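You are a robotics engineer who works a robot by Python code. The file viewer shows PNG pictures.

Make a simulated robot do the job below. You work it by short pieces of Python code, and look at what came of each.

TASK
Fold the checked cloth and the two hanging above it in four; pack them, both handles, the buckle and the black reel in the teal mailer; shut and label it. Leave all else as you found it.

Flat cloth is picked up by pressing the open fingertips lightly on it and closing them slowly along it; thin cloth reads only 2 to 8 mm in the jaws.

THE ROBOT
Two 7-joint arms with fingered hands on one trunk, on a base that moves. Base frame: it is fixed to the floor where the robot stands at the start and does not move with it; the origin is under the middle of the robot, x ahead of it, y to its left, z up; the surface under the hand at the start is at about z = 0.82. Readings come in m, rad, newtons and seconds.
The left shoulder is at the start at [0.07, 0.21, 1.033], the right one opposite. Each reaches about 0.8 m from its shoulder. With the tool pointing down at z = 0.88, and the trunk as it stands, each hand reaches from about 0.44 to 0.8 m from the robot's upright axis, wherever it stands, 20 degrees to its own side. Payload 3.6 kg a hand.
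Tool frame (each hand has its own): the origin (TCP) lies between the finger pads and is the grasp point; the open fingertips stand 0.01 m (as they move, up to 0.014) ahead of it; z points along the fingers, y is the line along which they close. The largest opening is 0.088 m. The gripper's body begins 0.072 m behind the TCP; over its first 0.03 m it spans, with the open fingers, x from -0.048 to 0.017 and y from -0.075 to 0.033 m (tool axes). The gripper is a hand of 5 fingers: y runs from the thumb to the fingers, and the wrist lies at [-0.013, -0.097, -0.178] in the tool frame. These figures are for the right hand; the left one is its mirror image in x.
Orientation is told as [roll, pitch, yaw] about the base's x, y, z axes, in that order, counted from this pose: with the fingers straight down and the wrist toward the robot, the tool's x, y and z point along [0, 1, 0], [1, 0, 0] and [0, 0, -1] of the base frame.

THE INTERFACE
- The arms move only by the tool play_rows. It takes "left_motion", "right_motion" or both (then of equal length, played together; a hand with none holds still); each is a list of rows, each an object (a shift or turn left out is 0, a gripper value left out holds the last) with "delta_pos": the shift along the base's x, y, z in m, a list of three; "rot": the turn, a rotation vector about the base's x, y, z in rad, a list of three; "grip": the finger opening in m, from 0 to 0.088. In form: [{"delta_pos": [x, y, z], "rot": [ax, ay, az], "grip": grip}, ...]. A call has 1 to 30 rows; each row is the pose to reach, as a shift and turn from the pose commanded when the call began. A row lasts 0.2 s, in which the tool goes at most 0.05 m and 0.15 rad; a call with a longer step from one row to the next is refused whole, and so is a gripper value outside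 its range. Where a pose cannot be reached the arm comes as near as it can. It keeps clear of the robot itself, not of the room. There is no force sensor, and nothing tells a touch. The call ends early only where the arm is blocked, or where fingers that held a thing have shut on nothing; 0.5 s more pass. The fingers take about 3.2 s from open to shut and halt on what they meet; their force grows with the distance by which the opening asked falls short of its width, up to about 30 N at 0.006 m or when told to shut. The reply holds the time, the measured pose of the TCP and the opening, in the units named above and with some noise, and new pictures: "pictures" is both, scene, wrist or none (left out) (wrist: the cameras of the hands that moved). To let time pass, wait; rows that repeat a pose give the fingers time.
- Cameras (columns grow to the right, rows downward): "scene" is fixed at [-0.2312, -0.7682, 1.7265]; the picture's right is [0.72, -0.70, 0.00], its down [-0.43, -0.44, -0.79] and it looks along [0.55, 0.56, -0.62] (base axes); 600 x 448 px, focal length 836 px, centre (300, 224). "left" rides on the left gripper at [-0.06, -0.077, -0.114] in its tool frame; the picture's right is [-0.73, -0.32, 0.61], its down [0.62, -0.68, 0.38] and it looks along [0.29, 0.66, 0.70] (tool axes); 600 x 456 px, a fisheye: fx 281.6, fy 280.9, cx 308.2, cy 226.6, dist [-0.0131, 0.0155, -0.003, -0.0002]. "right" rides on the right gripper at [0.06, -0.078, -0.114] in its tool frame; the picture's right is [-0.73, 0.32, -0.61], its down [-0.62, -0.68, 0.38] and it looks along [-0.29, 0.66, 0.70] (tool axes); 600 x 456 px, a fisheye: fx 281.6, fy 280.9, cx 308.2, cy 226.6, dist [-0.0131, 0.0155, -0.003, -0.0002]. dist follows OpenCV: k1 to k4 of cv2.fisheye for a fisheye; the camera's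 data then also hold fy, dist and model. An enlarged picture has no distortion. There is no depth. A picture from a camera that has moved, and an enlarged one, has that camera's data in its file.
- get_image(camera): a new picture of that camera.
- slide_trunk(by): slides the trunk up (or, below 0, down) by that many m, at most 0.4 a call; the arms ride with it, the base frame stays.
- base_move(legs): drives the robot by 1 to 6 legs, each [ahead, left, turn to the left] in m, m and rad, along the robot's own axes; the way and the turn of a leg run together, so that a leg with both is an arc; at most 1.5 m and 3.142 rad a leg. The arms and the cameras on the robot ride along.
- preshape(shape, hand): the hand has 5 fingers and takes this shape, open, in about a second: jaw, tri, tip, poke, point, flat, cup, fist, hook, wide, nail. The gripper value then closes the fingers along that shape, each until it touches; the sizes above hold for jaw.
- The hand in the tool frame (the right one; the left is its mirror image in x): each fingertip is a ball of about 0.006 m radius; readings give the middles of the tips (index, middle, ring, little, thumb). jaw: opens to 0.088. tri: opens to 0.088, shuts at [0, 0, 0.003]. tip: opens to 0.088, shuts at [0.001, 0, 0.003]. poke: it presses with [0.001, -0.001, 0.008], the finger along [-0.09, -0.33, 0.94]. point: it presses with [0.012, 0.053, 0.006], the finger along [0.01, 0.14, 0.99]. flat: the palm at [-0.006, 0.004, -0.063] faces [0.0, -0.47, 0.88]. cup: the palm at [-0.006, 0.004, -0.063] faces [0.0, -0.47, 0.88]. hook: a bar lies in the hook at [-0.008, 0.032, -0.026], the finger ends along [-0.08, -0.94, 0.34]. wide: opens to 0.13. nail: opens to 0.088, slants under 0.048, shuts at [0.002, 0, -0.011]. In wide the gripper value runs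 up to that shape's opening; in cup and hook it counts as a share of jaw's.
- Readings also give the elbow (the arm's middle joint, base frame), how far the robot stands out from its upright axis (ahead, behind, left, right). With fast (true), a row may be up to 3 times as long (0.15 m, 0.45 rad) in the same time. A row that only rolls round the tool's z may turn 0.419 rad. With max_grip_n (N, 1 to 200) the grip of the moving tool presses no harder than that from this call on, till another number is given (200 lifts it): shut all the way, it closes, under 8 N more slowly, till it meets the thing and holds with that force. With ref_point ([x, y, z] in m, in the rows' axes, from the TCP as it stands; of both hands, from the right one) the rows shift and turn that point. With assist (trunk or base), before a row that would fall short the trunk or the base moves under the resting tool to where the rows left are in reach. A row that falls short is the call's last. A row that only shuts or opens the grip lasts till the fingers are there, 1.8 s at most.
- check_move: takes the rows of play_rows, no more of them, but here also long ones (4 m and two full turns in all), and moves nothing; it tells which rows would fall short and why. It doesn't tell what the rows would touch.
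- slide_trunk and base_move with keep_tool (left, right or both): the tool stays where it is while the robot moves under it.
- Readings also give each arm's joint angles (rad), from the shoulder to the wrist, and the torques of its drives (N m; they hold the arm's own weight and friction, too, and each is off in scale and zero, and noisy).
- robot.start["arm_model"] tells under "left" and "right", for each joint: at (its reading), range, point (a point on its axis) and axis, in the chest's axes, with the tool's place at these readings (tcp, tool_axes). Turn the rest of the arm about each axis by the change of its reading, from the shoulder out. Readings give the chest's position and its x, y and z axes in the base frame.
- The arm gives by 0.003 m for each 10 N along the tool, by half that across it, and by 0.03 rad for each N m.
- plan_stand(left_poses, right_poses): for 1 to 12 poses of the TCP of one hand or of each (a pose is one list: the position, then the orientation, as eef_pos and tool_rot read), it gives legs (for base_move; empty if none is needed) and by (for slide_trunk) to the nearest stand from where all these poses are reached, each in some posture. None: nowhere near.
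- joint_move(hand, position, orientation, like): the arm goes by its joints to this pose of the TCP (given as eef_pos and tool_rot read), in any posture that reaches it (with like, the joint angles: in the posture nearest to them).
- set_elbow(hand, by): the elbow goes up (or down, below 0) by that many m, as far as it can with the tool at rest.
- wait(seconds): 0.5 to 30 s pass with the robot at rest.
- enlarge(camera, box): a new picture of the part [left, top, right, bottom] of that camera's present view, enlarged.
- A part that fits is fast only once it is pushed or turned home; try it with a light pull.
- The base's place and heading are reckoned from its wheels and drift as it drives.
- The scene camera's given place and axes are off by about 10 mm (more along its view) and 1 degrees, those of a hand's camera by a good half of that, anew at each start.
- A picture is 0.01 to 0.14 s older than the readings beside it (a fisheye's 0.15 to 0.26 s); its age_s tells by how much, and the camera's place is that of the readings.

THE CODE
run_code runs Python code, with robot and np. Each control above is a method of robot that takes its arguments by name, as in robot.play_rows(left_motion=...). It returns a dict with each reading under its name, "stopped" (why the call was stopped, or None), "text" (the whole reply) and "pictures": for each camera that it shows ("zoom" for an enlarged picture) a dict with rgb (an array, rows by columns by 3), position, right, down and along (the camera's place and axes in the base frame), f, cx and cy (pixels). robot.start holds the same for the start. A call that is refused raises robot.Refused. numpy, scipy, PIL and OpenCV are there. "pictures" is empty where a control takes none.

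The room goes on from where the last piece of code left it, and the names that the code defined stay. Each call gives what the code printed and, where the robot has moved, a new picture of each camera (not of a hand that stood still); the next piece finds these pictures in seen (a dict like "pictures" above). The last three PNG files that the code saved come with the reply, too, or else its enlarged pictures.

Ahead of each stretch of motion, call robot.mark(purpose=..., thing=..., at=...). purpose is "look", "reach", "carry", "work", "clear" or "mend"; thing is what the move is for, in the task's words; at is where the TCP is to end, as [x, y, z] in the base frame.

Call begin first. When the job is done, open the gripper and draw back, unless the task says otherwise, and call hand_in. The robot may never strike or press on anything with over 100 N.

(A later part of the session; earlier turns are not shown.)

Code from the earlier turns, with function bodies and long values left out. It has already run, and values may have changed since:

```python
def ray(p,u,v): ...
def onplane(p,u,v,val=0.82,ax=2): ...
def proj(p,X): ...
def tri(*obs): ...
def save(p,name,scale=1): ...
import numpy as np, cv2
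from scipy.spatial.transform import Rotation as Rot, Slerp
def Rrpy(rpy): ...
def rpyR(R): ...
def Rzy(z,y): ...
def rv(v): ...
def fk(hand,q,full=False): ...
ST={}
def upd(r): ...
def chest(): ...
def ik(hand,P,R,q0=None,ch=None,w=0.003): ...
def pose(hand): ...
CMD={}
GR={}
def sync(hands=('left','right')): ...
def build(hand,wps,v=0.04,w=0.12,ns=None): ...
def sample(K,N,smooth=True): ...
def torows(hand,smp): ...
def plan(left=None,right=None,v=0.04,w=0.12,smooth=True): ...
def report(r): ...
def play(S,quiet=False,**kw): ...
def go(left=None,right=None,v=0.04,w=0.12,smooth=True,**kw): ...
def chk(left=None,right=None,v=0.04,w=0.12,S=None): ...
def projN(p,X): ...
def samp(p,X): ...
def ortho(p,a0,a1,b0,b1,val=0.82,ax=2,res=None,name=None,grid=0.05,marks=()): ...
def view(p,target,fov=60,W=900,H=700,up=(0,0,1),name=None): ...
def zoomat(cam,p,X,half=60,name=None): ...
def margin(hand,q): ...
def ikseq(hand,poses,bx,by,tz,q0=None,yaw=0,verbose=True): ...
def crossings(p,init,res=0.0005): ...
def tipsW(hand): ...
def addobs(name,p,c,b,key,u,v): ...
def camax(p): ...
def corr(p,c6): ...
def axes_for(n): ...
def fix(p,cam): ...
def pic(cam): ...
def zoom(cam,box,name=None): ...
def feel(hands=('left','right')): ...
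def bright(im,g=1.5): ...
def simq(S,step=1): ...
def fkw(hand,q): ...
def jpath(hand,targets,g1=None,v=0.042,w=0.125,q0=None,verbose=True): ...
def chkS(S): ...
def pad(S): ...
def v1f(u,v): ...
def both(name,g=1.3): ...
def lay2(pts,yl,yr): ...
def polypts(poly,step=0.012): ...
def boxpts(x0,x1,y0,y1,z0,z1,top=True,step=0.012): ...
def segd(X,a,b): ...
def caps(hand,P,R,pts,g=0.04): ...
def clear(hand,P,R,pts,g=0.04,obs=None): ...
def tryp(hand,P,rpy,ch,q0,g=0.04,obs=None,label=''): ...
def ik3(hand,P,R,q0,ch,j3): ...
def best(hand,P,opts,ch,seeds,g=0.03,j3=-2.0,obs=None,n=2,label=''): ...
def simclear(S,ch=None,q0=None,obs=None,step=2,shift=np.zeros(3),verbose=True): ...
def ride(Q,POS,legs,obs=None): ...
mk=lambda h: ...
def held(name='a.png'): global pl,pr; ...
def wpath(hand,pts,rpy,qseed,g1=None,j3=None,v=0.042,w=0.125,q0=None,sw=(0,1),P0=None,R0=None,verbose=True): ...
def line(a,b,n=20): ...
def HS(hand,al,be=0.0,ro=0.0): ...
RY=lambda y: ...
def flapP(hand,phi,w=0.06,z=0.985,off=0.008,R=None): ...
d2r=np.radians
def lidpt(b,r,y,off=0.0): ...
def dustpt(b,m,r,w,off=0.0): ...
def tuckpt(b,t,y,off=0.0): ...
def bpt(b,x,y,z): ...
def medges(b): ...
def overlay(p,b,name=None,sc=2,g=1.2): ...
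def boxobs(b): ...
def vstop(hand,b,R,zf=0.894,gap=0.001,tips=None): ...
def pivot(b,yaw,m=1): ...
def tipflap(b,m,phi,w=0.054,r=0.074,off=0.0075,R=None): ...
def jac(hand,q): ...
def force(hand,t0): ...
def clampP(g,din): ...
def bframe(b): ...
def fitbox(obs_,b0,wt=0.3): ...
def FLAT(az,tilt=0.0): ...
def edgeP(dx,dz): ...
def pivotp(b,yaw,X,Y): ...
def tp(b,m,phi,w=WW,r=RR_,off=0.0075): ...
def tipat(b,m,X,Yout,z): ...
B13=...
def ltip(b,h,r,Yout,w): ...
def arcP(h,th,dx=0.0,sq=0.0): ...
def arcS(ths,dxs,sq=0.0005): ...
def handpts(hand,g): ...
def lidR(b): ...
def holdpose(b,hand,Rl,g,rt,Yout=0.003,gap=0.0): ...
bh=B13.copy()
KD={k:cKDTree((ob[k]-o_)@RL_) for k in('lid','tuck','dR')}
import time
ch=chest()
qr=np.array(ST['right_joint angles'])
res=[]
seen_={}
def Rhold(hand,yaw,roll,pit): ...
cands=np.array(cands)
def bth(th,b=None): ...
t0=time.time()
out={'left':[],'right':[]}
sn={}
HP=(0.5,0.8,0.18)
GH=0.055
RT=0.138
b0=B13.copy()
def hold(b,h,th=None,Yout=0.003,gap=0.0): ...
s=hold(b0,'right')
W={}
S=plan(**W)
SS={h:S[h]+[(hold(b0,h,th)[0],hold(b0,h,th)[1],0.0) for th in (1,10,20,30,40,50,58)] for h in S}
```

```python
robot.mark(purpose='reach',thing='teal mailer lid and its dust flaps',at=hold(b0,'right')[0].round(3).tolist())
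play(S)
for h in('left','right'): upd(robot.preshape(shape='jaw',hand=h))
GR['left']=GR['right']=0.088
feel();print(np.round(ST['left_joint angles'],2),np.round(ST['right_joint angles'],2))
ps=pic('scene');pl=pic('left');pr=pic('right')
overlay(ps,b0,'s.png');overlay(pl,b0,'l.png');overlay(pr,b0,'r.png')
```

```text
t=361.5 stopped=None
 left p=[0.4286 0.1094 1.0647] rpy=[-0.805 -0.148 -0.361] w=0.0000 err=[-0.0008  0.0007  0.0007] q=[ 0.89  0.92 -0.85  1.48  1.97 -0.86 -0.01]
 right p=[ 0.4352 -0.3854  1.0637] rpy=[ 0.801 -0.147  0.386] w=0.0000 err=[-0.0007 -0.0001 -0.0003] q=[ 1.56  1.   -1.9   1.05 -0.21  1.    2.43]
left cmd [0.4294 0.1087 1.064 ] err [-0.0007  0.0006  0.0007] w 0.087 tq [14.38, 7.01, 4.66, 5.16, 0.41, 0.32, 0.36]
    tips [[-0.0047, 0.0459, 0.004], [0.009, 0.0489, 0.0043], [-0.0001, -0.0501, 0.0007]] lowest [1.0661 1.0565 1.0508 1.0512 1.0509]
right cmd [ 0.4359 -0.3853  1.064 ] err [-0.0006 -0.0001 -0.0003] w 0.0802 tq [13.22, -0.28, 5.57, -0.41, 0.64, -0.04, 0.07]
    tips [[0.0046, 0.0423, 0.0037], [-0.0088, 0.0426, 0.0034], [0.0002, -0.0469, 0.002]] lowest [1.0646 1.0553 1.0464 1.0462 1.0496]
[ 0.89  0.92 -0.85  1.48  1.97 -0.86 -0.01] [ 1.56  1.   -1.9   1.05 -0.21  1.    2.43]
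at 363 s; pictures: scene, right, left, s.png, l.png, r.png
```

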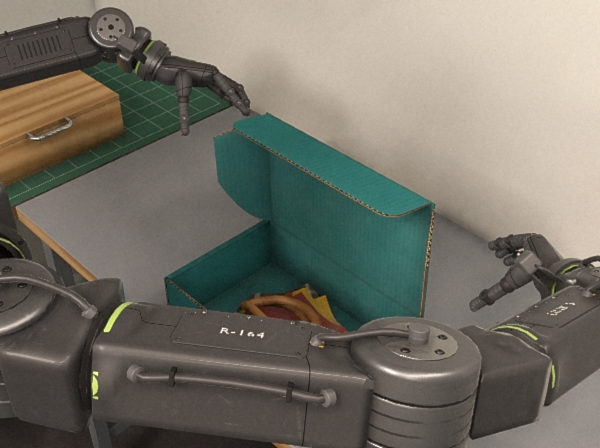

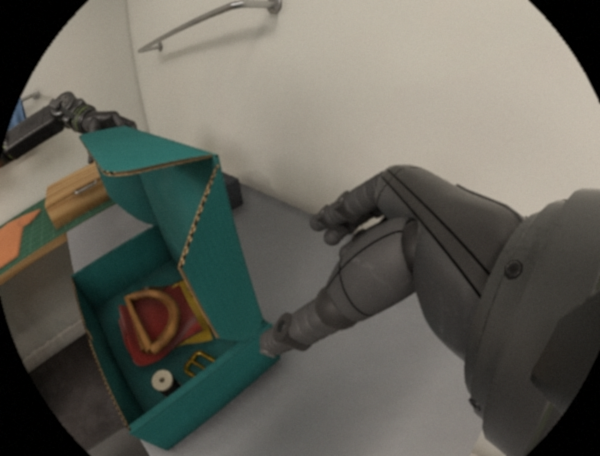

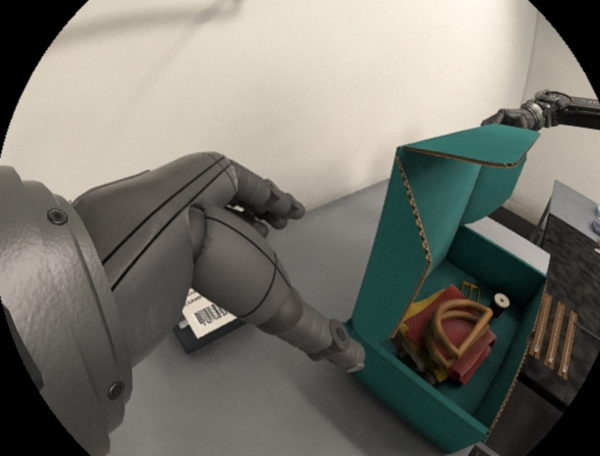

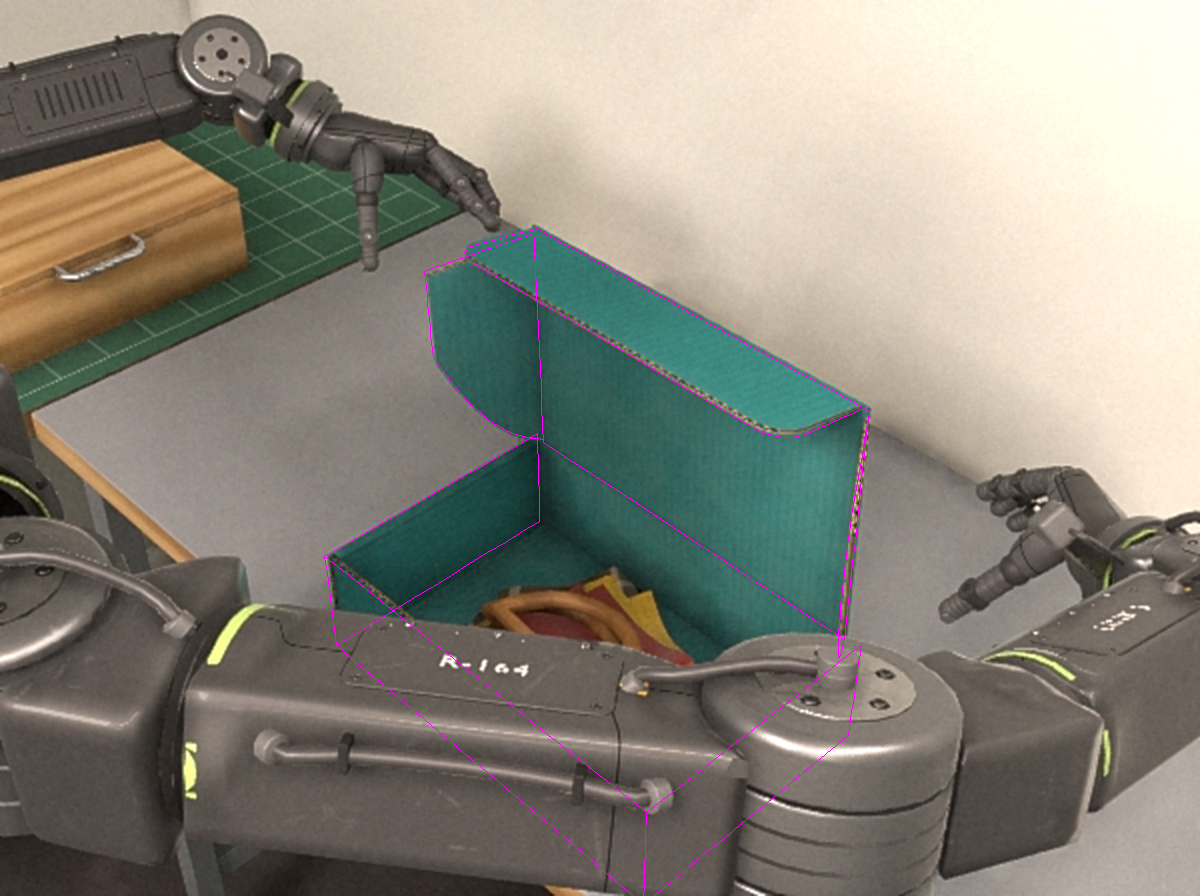

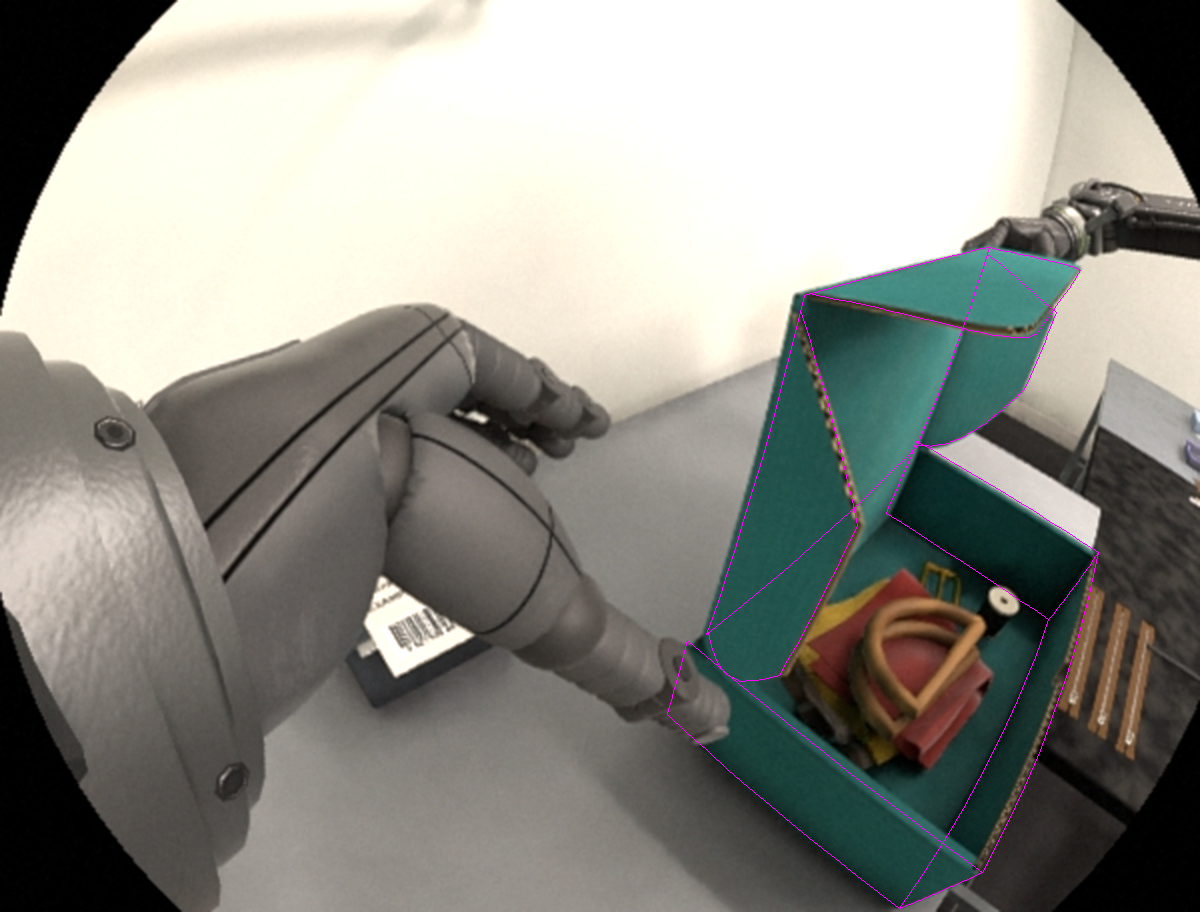

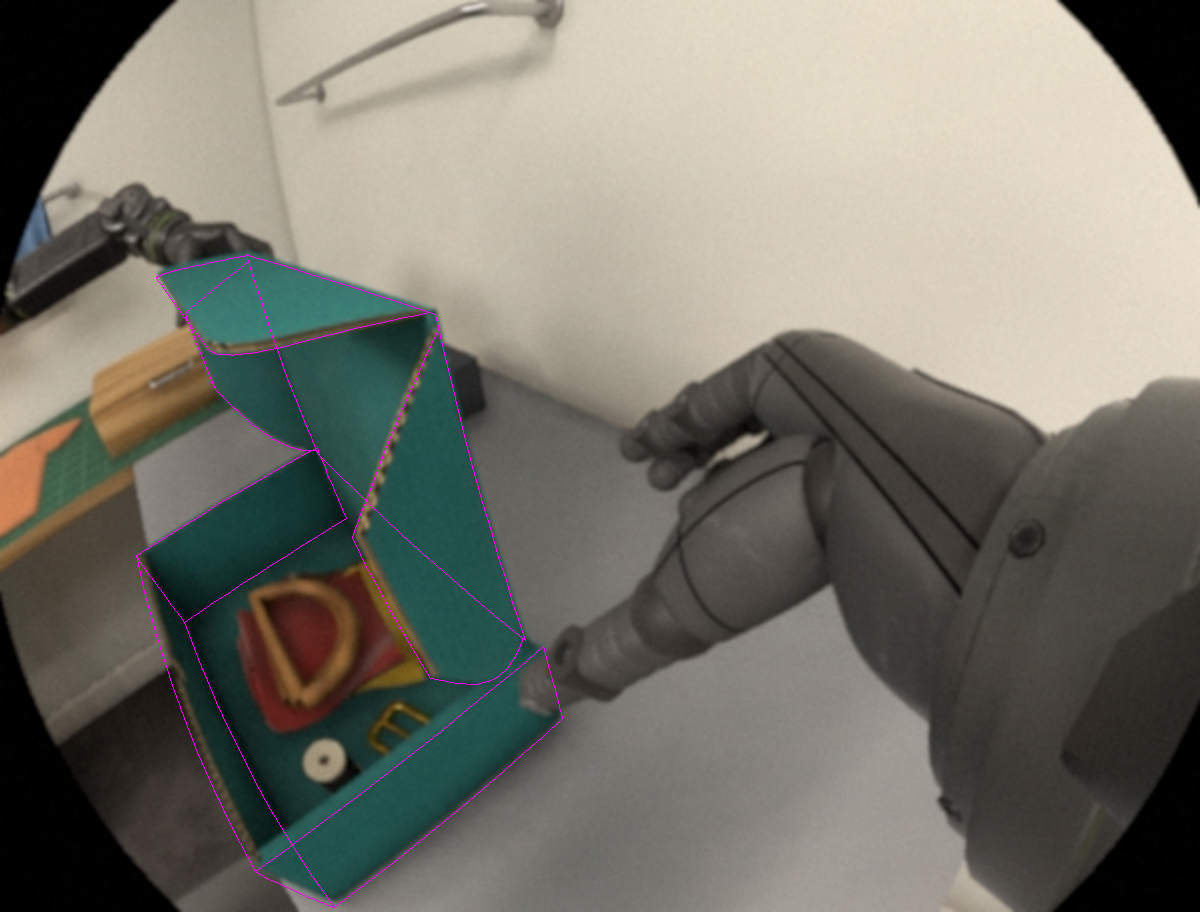

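```python
W={}
for h,m in(('left',1),('right',-1)):
    P,R=hold(b0,h)[:2];Rz=bframe(b0)[1];o=lambda dx,dy:P+Rz@np.array([dx,m*dy,0])
    W[h]=[(o(0.022,0.052),R,0.063,5),(o(0.018,0.035),R,GH,2),(o(0.009,0.02),R,GH,2),(o(0.003,0.0),R,GH,3)]
S=plan(**W);chkS(S)
T0={h:np.array(ST[h+'_joint torques']) for h in S}
robot.mark(purpose='work',thing='teal mailer dust flaps',at=S['right'][-1][0].round(3).tolist())
play(S,max_grip_n=20)
feel()
def inlid(b,X): return (np.array(X)-lidpt(b,0,0))@lidR(b)
for h in S: print(h,inlid(b0,tipsW(h)).round(4).tolist())
ps=pic('scene');pl=pic('left');pr=pic('right');b1=bth(1.4,b0)
overlay(ps,b1,'s.png');overlay(pl,b1,'l.png');overlay(pr,b1,'r.png')
```

```text
12 rows; every row is in reach
t=366.5 stopped=None
 left p=[0.4294 0.008  1.0547] rpy=[-0.803 -0.148 -0.365] w=0.0597 err=[-0.0007  0.0019  0.0007] q=[ 0.97  0.78 -1.01  1.57  1.74 -0.7   0.27]
 right p=[ 0.4327 -0.2828  1.0541] rpy=[ 0.799 -0.147  0.387] w=0.0543 err=[-0.0012 -0.0001  0.0001] q=[ 1.61  0.95 -1.98  1.35 -0.22  0.68  2.51]
left cmd [0.4301 0.0061 1.054 ] err [-0.0007  0.0019  0.0007] w 0.0597 tq [15.03, 3.41, 4.43, 6.38, 0.51, 0.42, 0.51]
    tips [[-0.0047, 0.0326, 0.0041], [0.0094, 0.0331, 0.0042], [0.0006, -0.0406, 0.0025]] lowest [1.054  1.044  1.0376 1.0353 1.0406]
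right cmd [ 0.4339 -0.2827  1.054 ] err [-0.0012 -0.0001  0.0001] w 0.0543 tq [13.73, -2.29, 7.06, 0.38, 0.83, 0.11, 0.14]
    tips [[0.0054, 0.0332, 0.0026], [-0.0095, 0.0342, 0.0033], [-0.0009, -0.0362, 0.0023]] lowest [1.055  1.0441 1.0375 1.0347 1.0406]
left [[0.01, 0.1287, 0.1488], [0.0152, 0.137, 0.1387], [0.022, 0.1479, 0.132], [0.0294, 0.162, 0.1296], [-0.0554, 0.1597, 0.137]]
right [[0.0102, -0.1274, 0.1498], [0.016, -0.1356, 0.1387], [0.0208, -0.1465, 0.132], [0.0285, -0.1608, 0.1291], [-0.0518, -0.1565, 0.1369]]
at 367 s; pictures: scene, right, left, s.png, l.png, r.png
```

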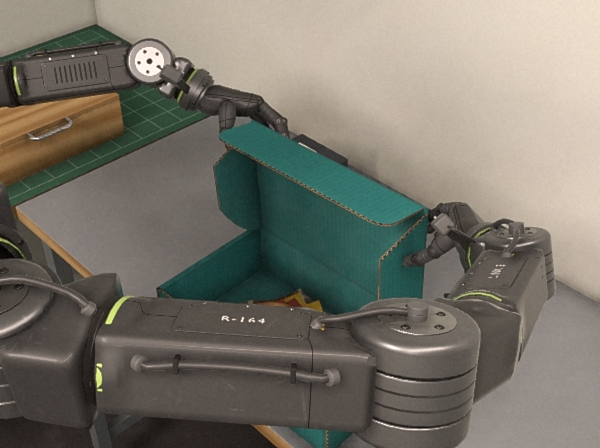

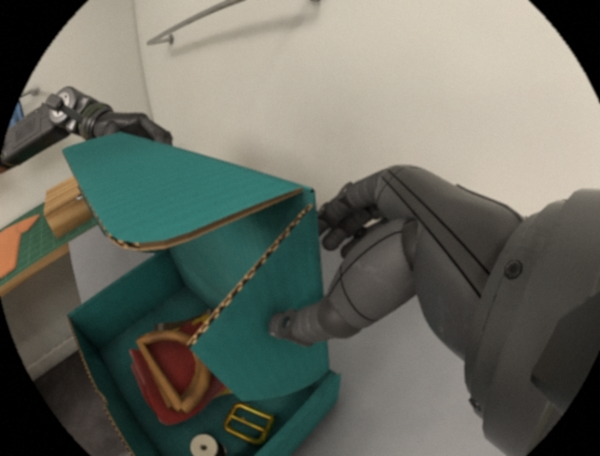

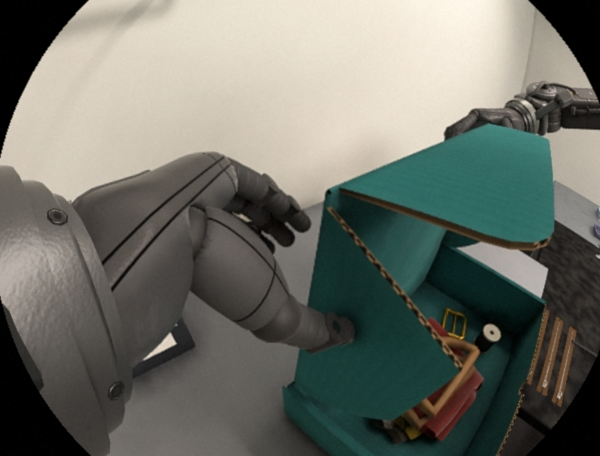

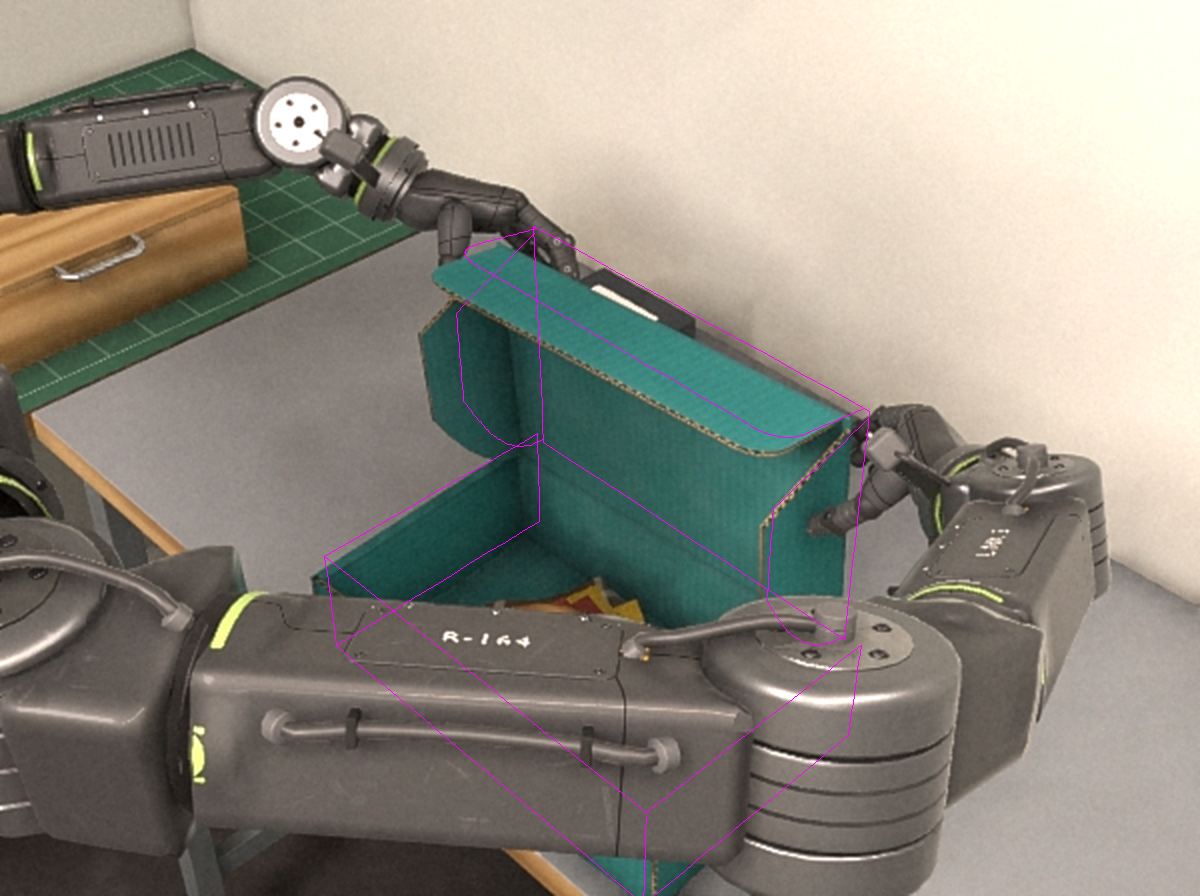

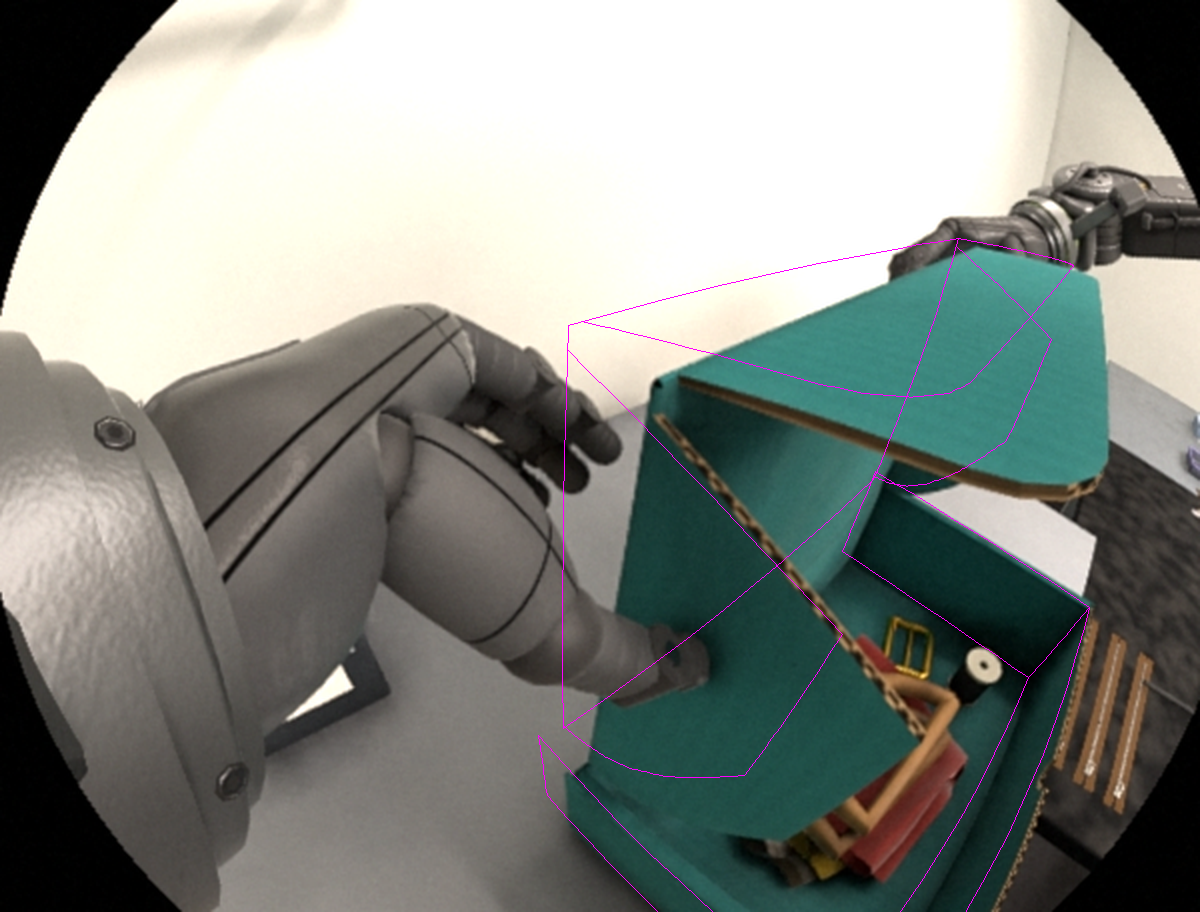

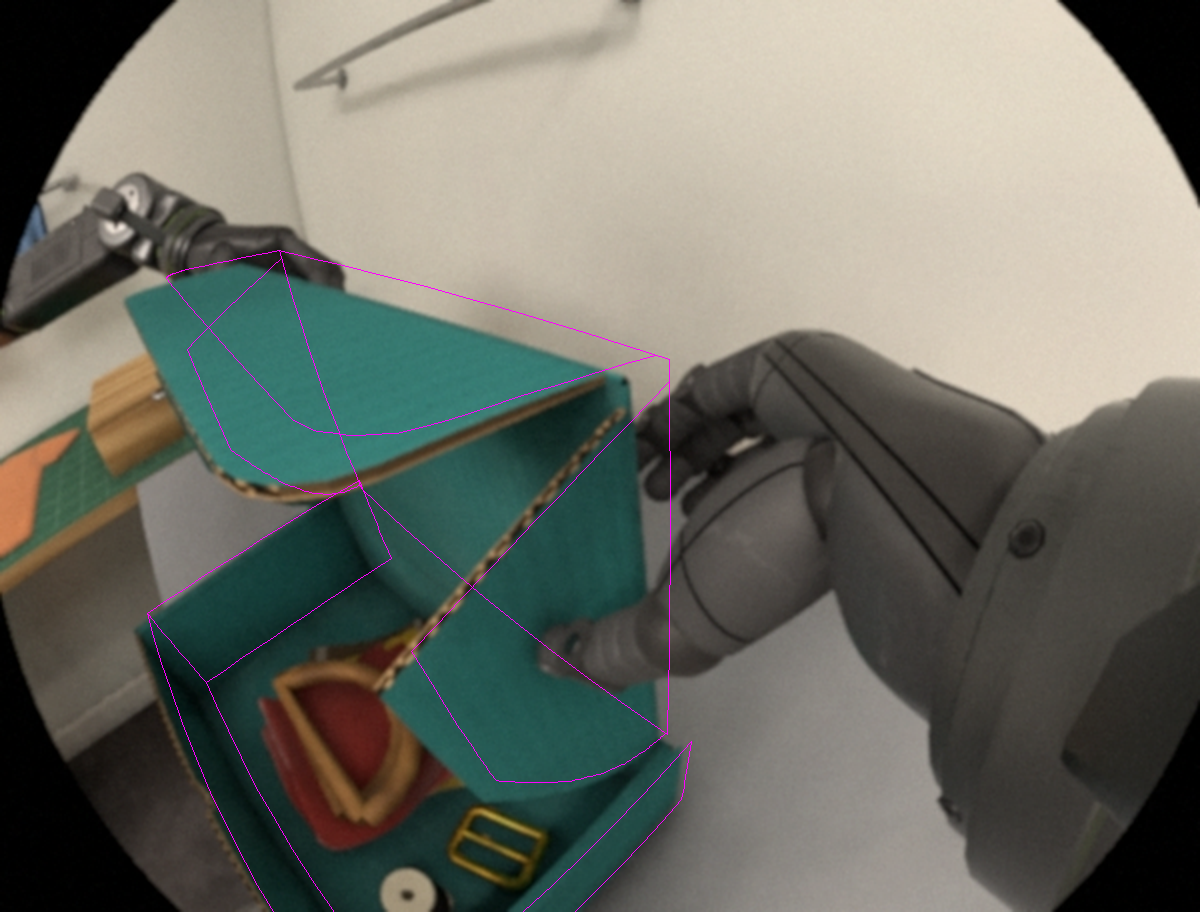

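```python
def O(p,**k): return [(p,a,u/2,v/2) for a,(u,v) in k.items()]
obs=O(ps,LL=(500,243),LR=(851,420),FLt=(311,576),DL=(420,338),DL2=(430,418),DR=(762,526))+O(pl,LL=(657,382),LR=(978,248),DL=(921,738),DL2=(787,838),BLt=(565,775))+O(pr,LR=(625,381),LL=(237,264),DR=(380,690),DR2=(497,800),BRt=(685,748),FLt=(135,631))
b1=fitbox(obs,b1)
overlay(ps,b1,'s.png');overlay(pl,b1,'l.png');overlay(pr,b1,'r.png')
for h in S: print(h,inlid(b1,tipsW(h)).round(4).tolist(),force(h,T0[h]))
```

```text
box [ 0.4418 -0.136 ] yaw 3.8 lid 4.4 dustR 94.4 dustL 88.5 tuck 78.1  [('LL', 0.9), ('LR', 0.8), ('FLt', 0.6), ('DL', 2.4), ('DL2', 1.9), ('DR', 0.4), ('LL', 0.4), ('LR', 1.4), ('DL', 2.0), ('DL2', 0.3), ('BLt', 4.0), ('LR', 0.5), ('LL', 2.1), ('DR', 2.1), ('DR2', 3.7), ('BRt', 3.1), ('FLt', 3.9)]
left [[0.0352, 0.1254, 0.1468], [0.0403, 0.1334, 0.1363], [0.0472, 0.144, 0.1293], [0.0553, 0.1577, 0.1264], [-0.0291, 0.1598, 0.1382]] [ 1.4 -5.5 -1.1]
right [[0.0219, -0.1303, 0.1488], [0.0266, -0.1389, 0.1374], [0.0305, -0.15, 0.1305], [0.0373, -0.1647, 0.1272], [-0.0421, -0.1562, 0.1392]] [0.5 3.1 0.7]
at 367 s; pictures: s.png, l.png, r.png
```

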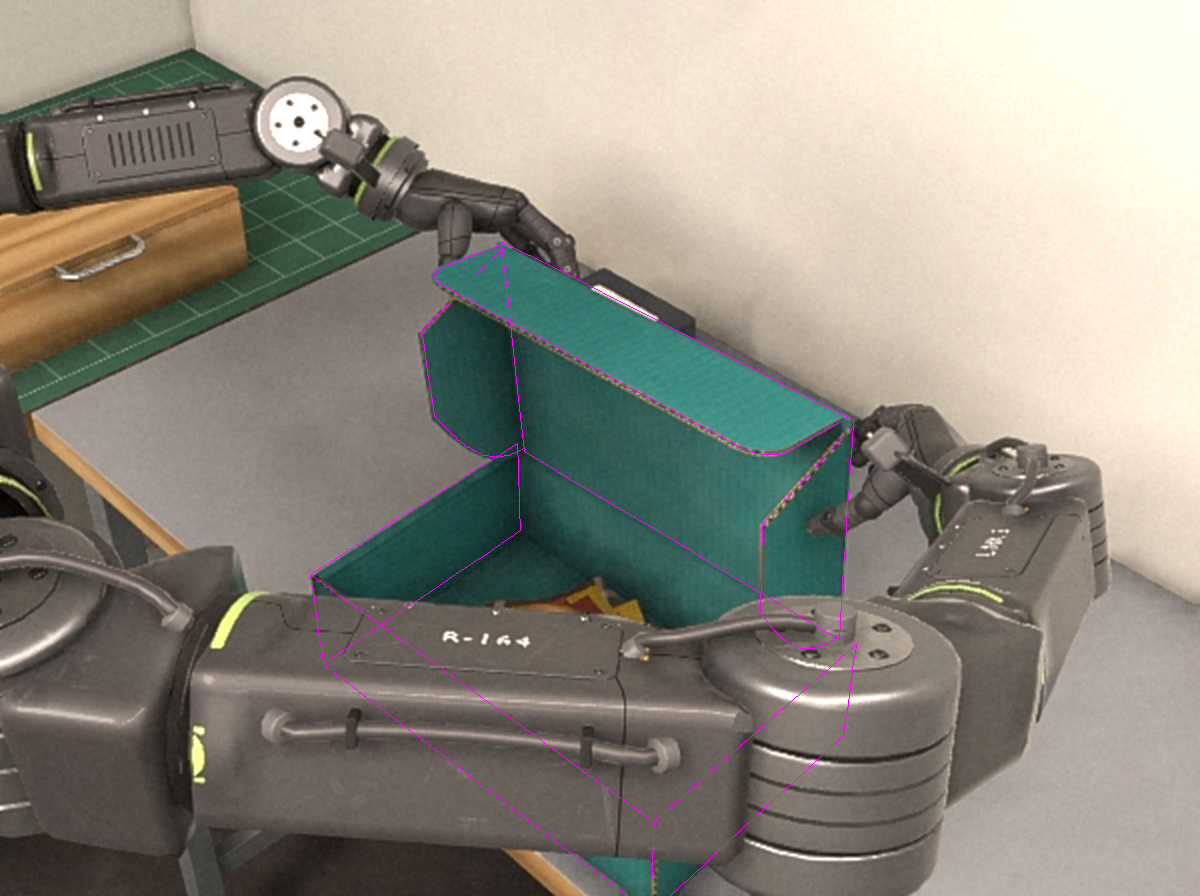

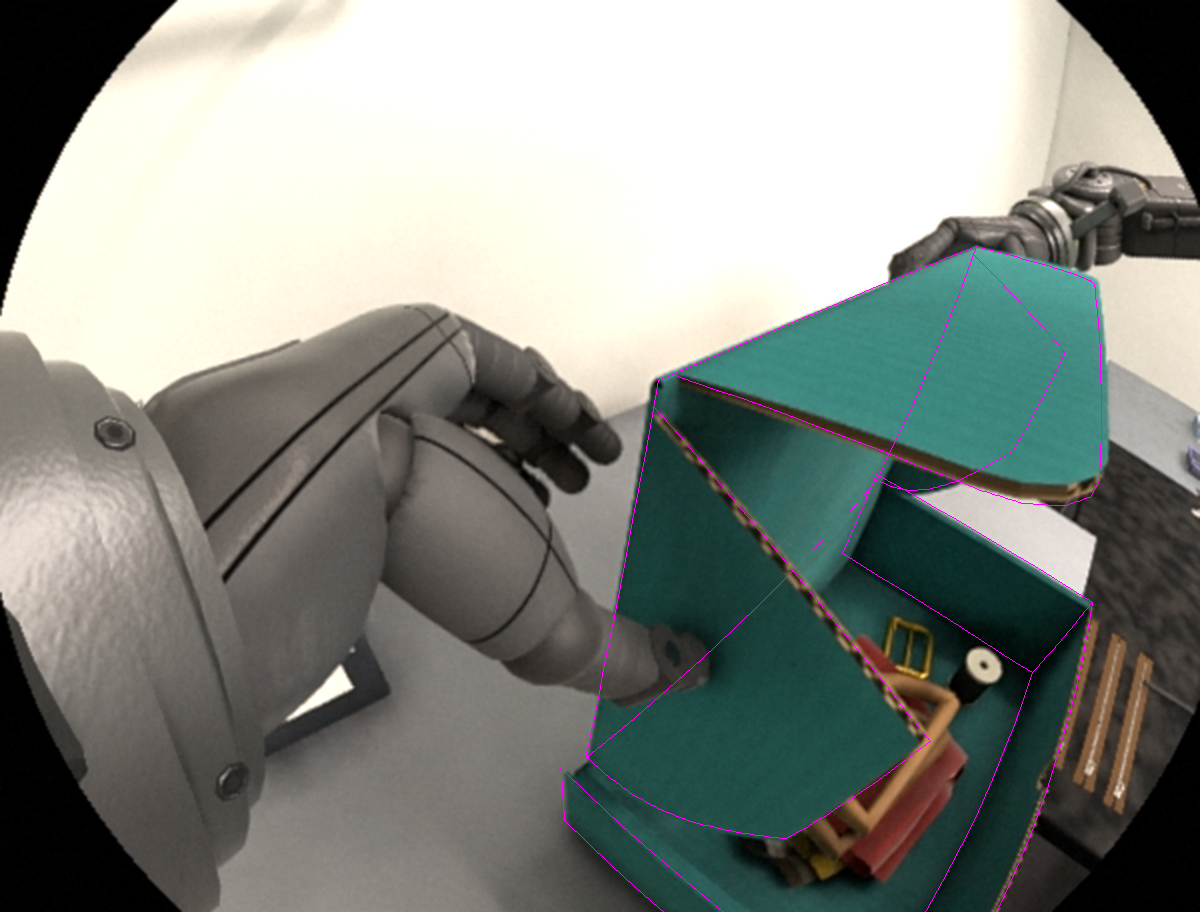

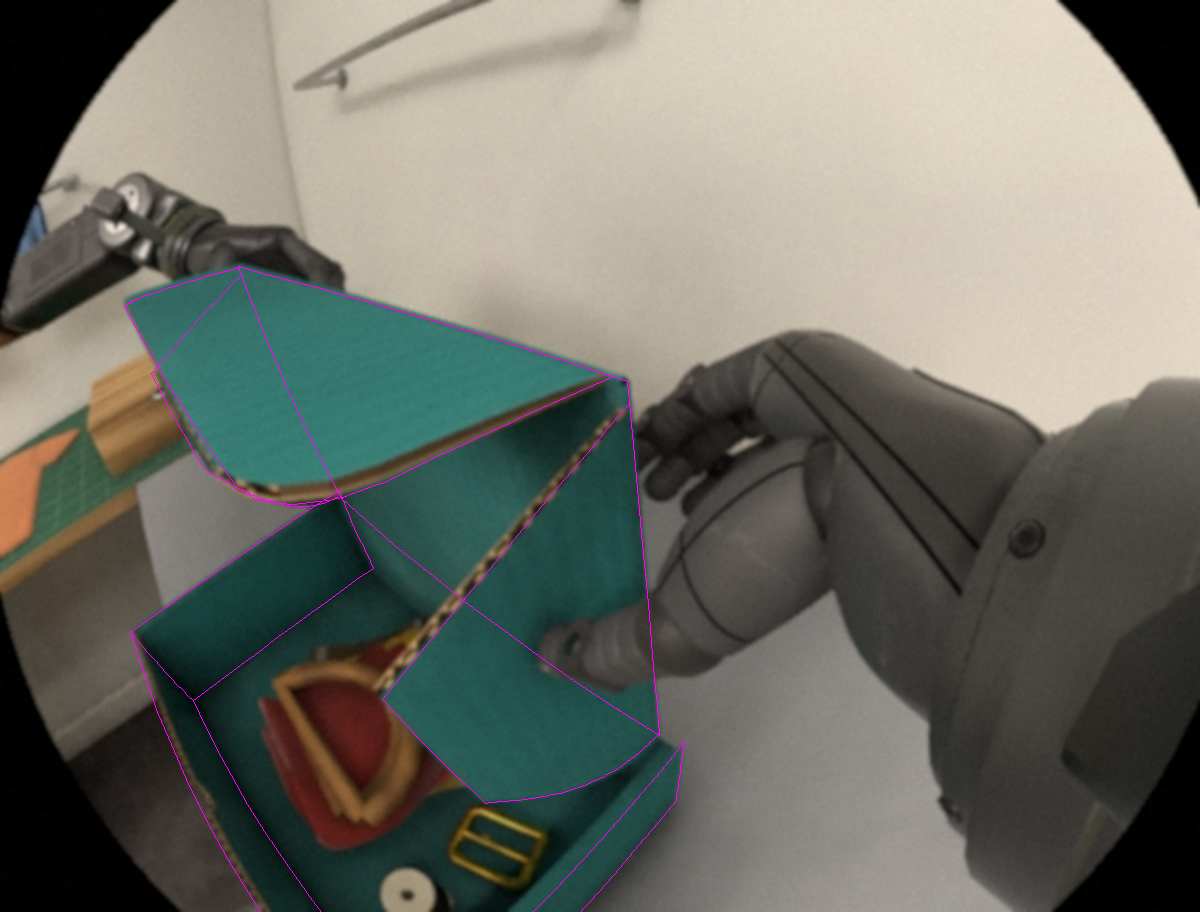

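```python
def hold(b,h,th=None,Yout=0.003,gap=0.0,rt=None,hp=None,g=None):
    b=b.copy()
    if th is not None: b[3]=d2r(th)
    return holdpose(b,h,Rhold(h,*(HP if hp is None else hp)),GH if g is None else g,RT if rt is None else rt,Yout,gap)
bb=b1.copy();bb[2]=d2r(2.5)
S={}
for h,Yo,g0 in(('left',-0.002,0.0235),('right',0.0,0.0175)):
    rows=[];n=10
    Pa,Ra=hold(bb,h,4.4,0.003,g0)[:2];dP=CMD[h][0]-Pa;dR=Rot.from_matrix(CMD[h][1]@Ra.T).as_rotvec();print(h,dP.round(4),dR.round(3))
    for i in range(1,n+1):
        s=i/n;u=min(1,s*2.5);gq=max(0,1-s/0.7)
        P,R=hold(bb,h,4.4+(20-4.4)*s**1.6,0.003+(Yo-0.003)*u,g0*gq,RT-0.009*s)[:2]
        rows.append((P+dP*(1-s),rv(dR*(1-s))@R,GH))
    S[h]=rows
chkS(S)
robot.mark(purpose='work',thing='teal mailer lid',at=S['right'][-1][0].round(3).tolist())
play(S);feel()
b2=bb.copy();b2[3]=d2r(20);b2[4]=b2[5]=d2r(98)
ps=pic('scene');pl=pic('left');pr=pic('right')
overlay(ps,b2,'s.png');overlay(pl,b2,'l.png');overlay(pr,b2,'r.png')
```

```text
left [ 0.0022 -0.0019 -0.0004] [-0.001  0.051 -0.031]
right [-0.0007 -0.0019  0.0001] [-0.001  0.051 -0.031]
10 rows; every row is in reach
t=369.8 stopped=None
 left p=[0.3696 0.0015 1.0312] rpy=[-0.668 -0.447 -0.372] w=0.0540 err=[-0.0014  0.001   0.0006] q=[ 0.75  0.95 -1.03  1.92  1.28 -0.31  0.44]
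 right p=[ 0.3817 -0.2806  1.0314] rpy=[ 0.67  -0.448  0.452] w=0.0524 err=[-0.0015 -0.0006  0.0008] q=[ 1.32  1.17 -1.71  1.65 -0.1   0.47  1.99]
left cmd [0.371  0.0005 1.0306] err [-0.0014  0.001   0.0006] w 0.054 tq [10.89, 5.1, 3.95, 5.49, -0.06, 0.51, 0.45]
    tips [[-0.0045, 0.0332, 0.0032], [0.0094, 0.0331, 0.0042], [-0.0008, -0.035, 0.002]] lowest [1.0398 1.0313 1.0274 1.0277 1.0091]
right cmd [ 0.3832 -0.28    1.0306] err [-0.0015 -0.0006  0.0008] w 0.0524 tq [8.93, 0.82, 5.62, 1.62, 0.18, 0.45, -0.02]
    tips [[0.005, 0.0345, 0.0035], [-0.0092, 0.0308, 0.0023], [0.0, -0.0316, 0.0034]] lowest [1.0407 1.032  1.024  1.025  1.0093]
at 370 s; pictures: scene, right, left, s.png, l.png, r.png
```

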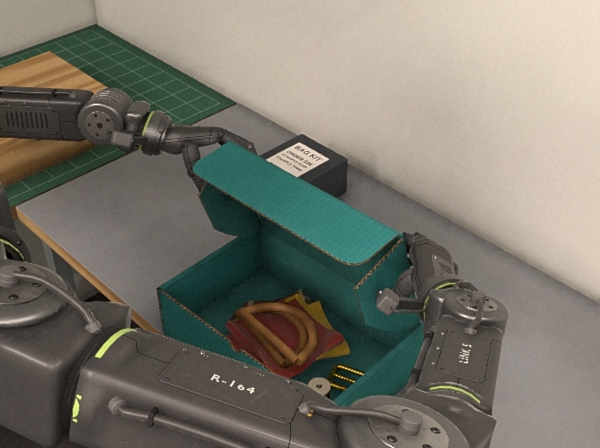

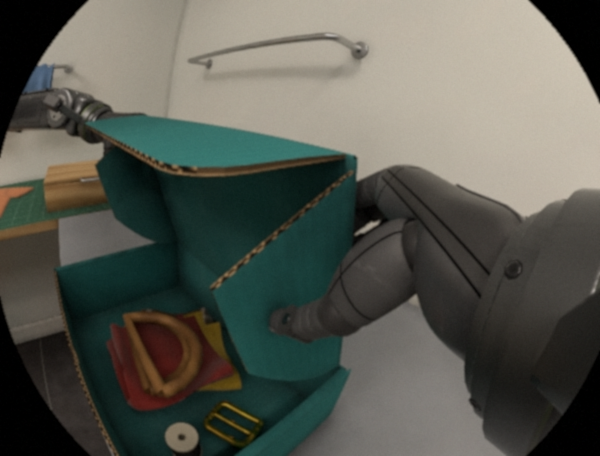

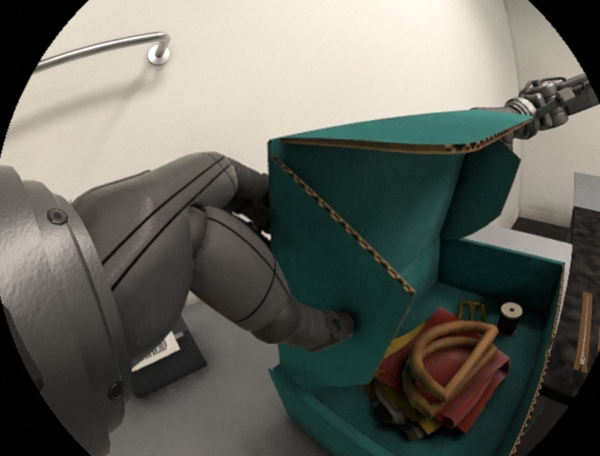

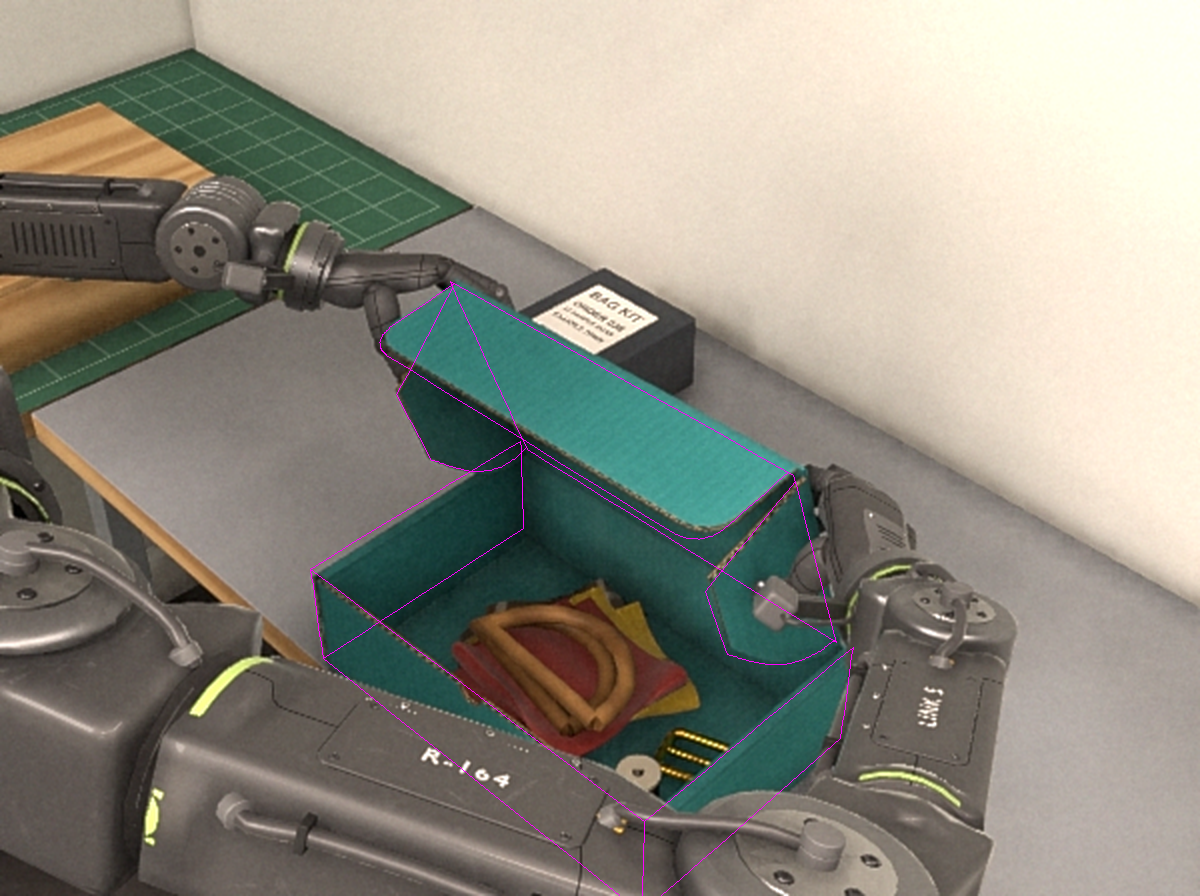

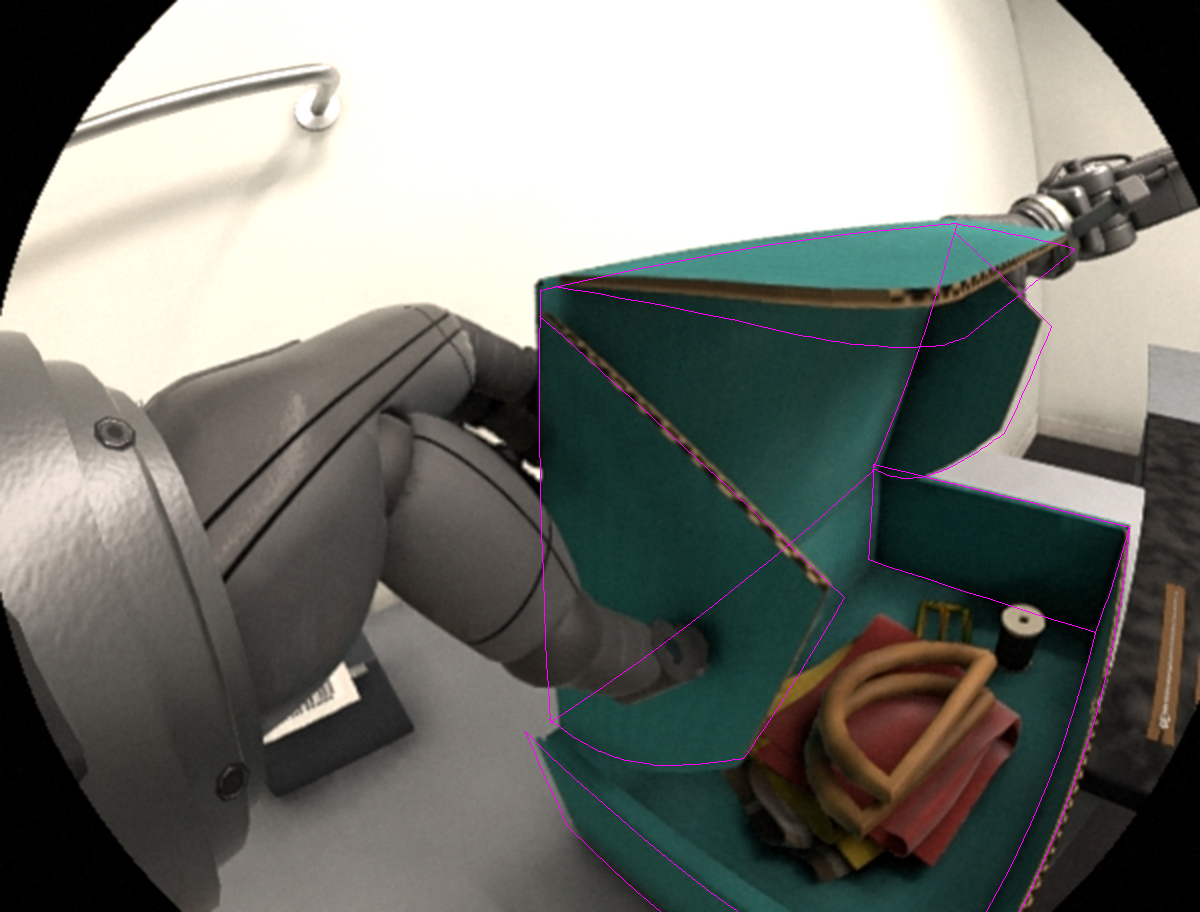

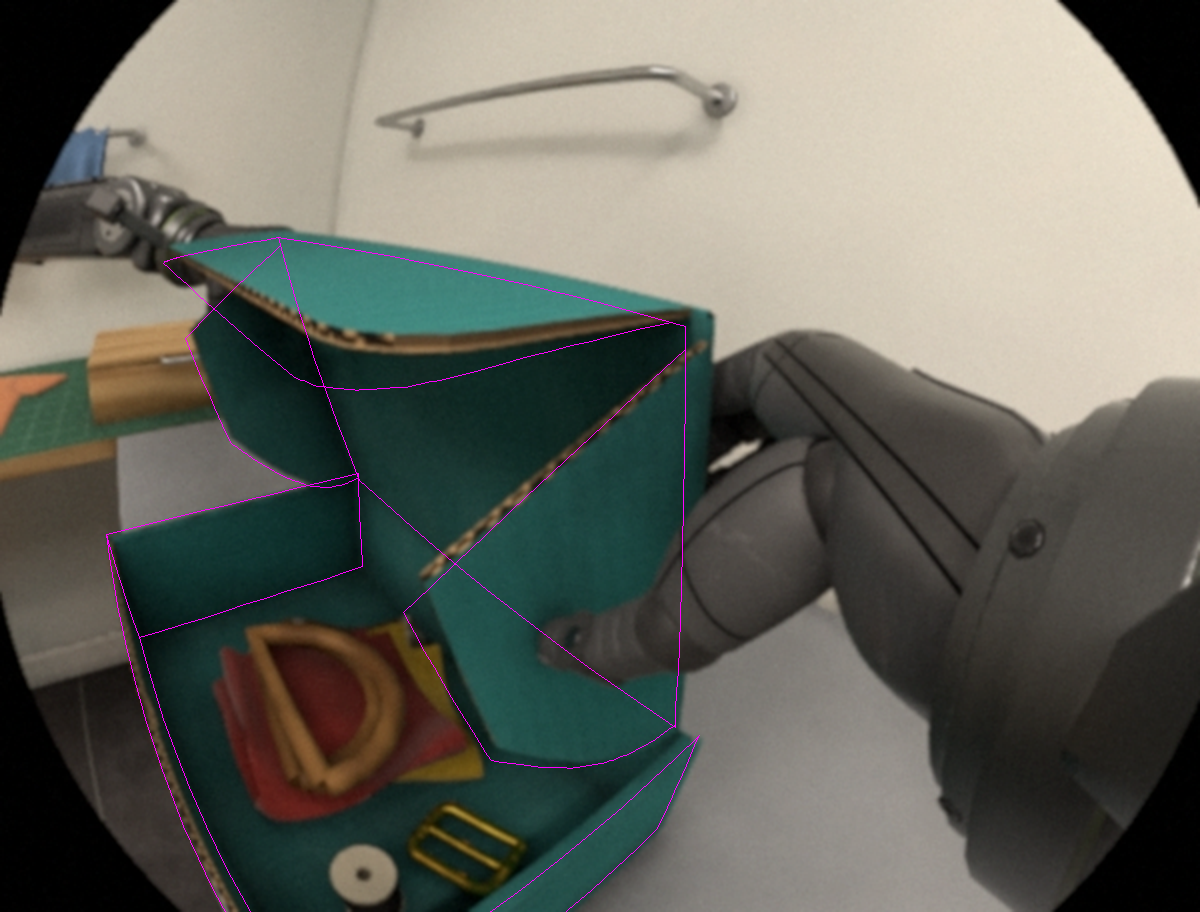

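```python
S={}
for h,Yo in(('left',-0.002),('right',0.0)):
    n=11;S[h]=[hold(bb,h,20+38*i/n,Yo+0.002*max(0,(i/n-0.6)/0.4),0.0,0.129-0.006*i/n)[:2]+(GH,) for i in range(1,n+1)]
chkS(S);simclear(S,obs={'box':boxobs(bb)['box']})
robot.mark(purpose='work',thing='teal mailer lid',at=S['right'][-1][0].round(3).tolist())
play(S);feel()
b2[3]=d2r(57);b2[4]=b2[5]=d2r(96)
ps=pic('scene');pl=pic('left');pr=pic('right')
overlay(ps,b2,'s.png');overlay(pl,b2,'l.png');overlay(pr,b2,'r.png')
```

```text
11 rows; every row is in reach
left maxerr 0.000 minmargin 0.52 q [ 0.26  0.87 -0.91  1.88  0.67  0.32  0.16] el [-0.01  0.36  1.05] {'box': (0.01, 'thumb', 10)}
right maxerr 0.000 minmargin 0.65 q [ 0.5   1.13 -1.13  1.61  0.42  0.76  0.67] el [-0.01 -0.55  1.13] {'box': (0.01, 'thumb', 10)}
t=372.8 stopped=None
 left p=[0.3141 0.0013 0.9638] rpy=[-0.187 -1.014 -0.712] w=0.0393 err=[-0.002   0.0012  0.0017] q=[ 0.26  0.89 -0.9   1.89  0.66  0.32  0.18]
 right p=[ 0.3263 -0.2849  0.9626] rpy=[ 0.187 -1.012  0.796] w=0.0562 err=[-0.0022 -0.0005  0.0005] q=[ 0.48  1.14 -1.1   1.63  0.41  0.75  0.68]
left cmd [0.3161 0.0001 0.9621] err [-0.002   0.0012  0.0017] w 0.0393 tq [7.68, 7.72, 2.4, 6.2, -0.16, 0.21, 0.47]
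    tips [[-0.0049, 0.0274, 0.0046], [0.0085, 0.0246, 0.0037], [0.0005, -0.0269, 0.0016]] lowest [0.9792 0.9759 0.9724 0.9778 0.9341]
right cmd [ 0.3285 -0.2844  0.9621] err [-0.0022 -0.0005  0.0005] w 0.0562 tq [8.64, 6.3, 5.13, 2.94, 0.34, 0.64, 0.15]
    tips [[0.0055, 0.0337, 0.0036], [-0.0091, 0.0329, 0.0036], [0.0, -0.0343, 0.0027]] lowest [0.9838 0.9817 0.9836 0.9874 0.9261]
at 373 s; pictures: scene, right, left, s.png, l.png, r.png
```

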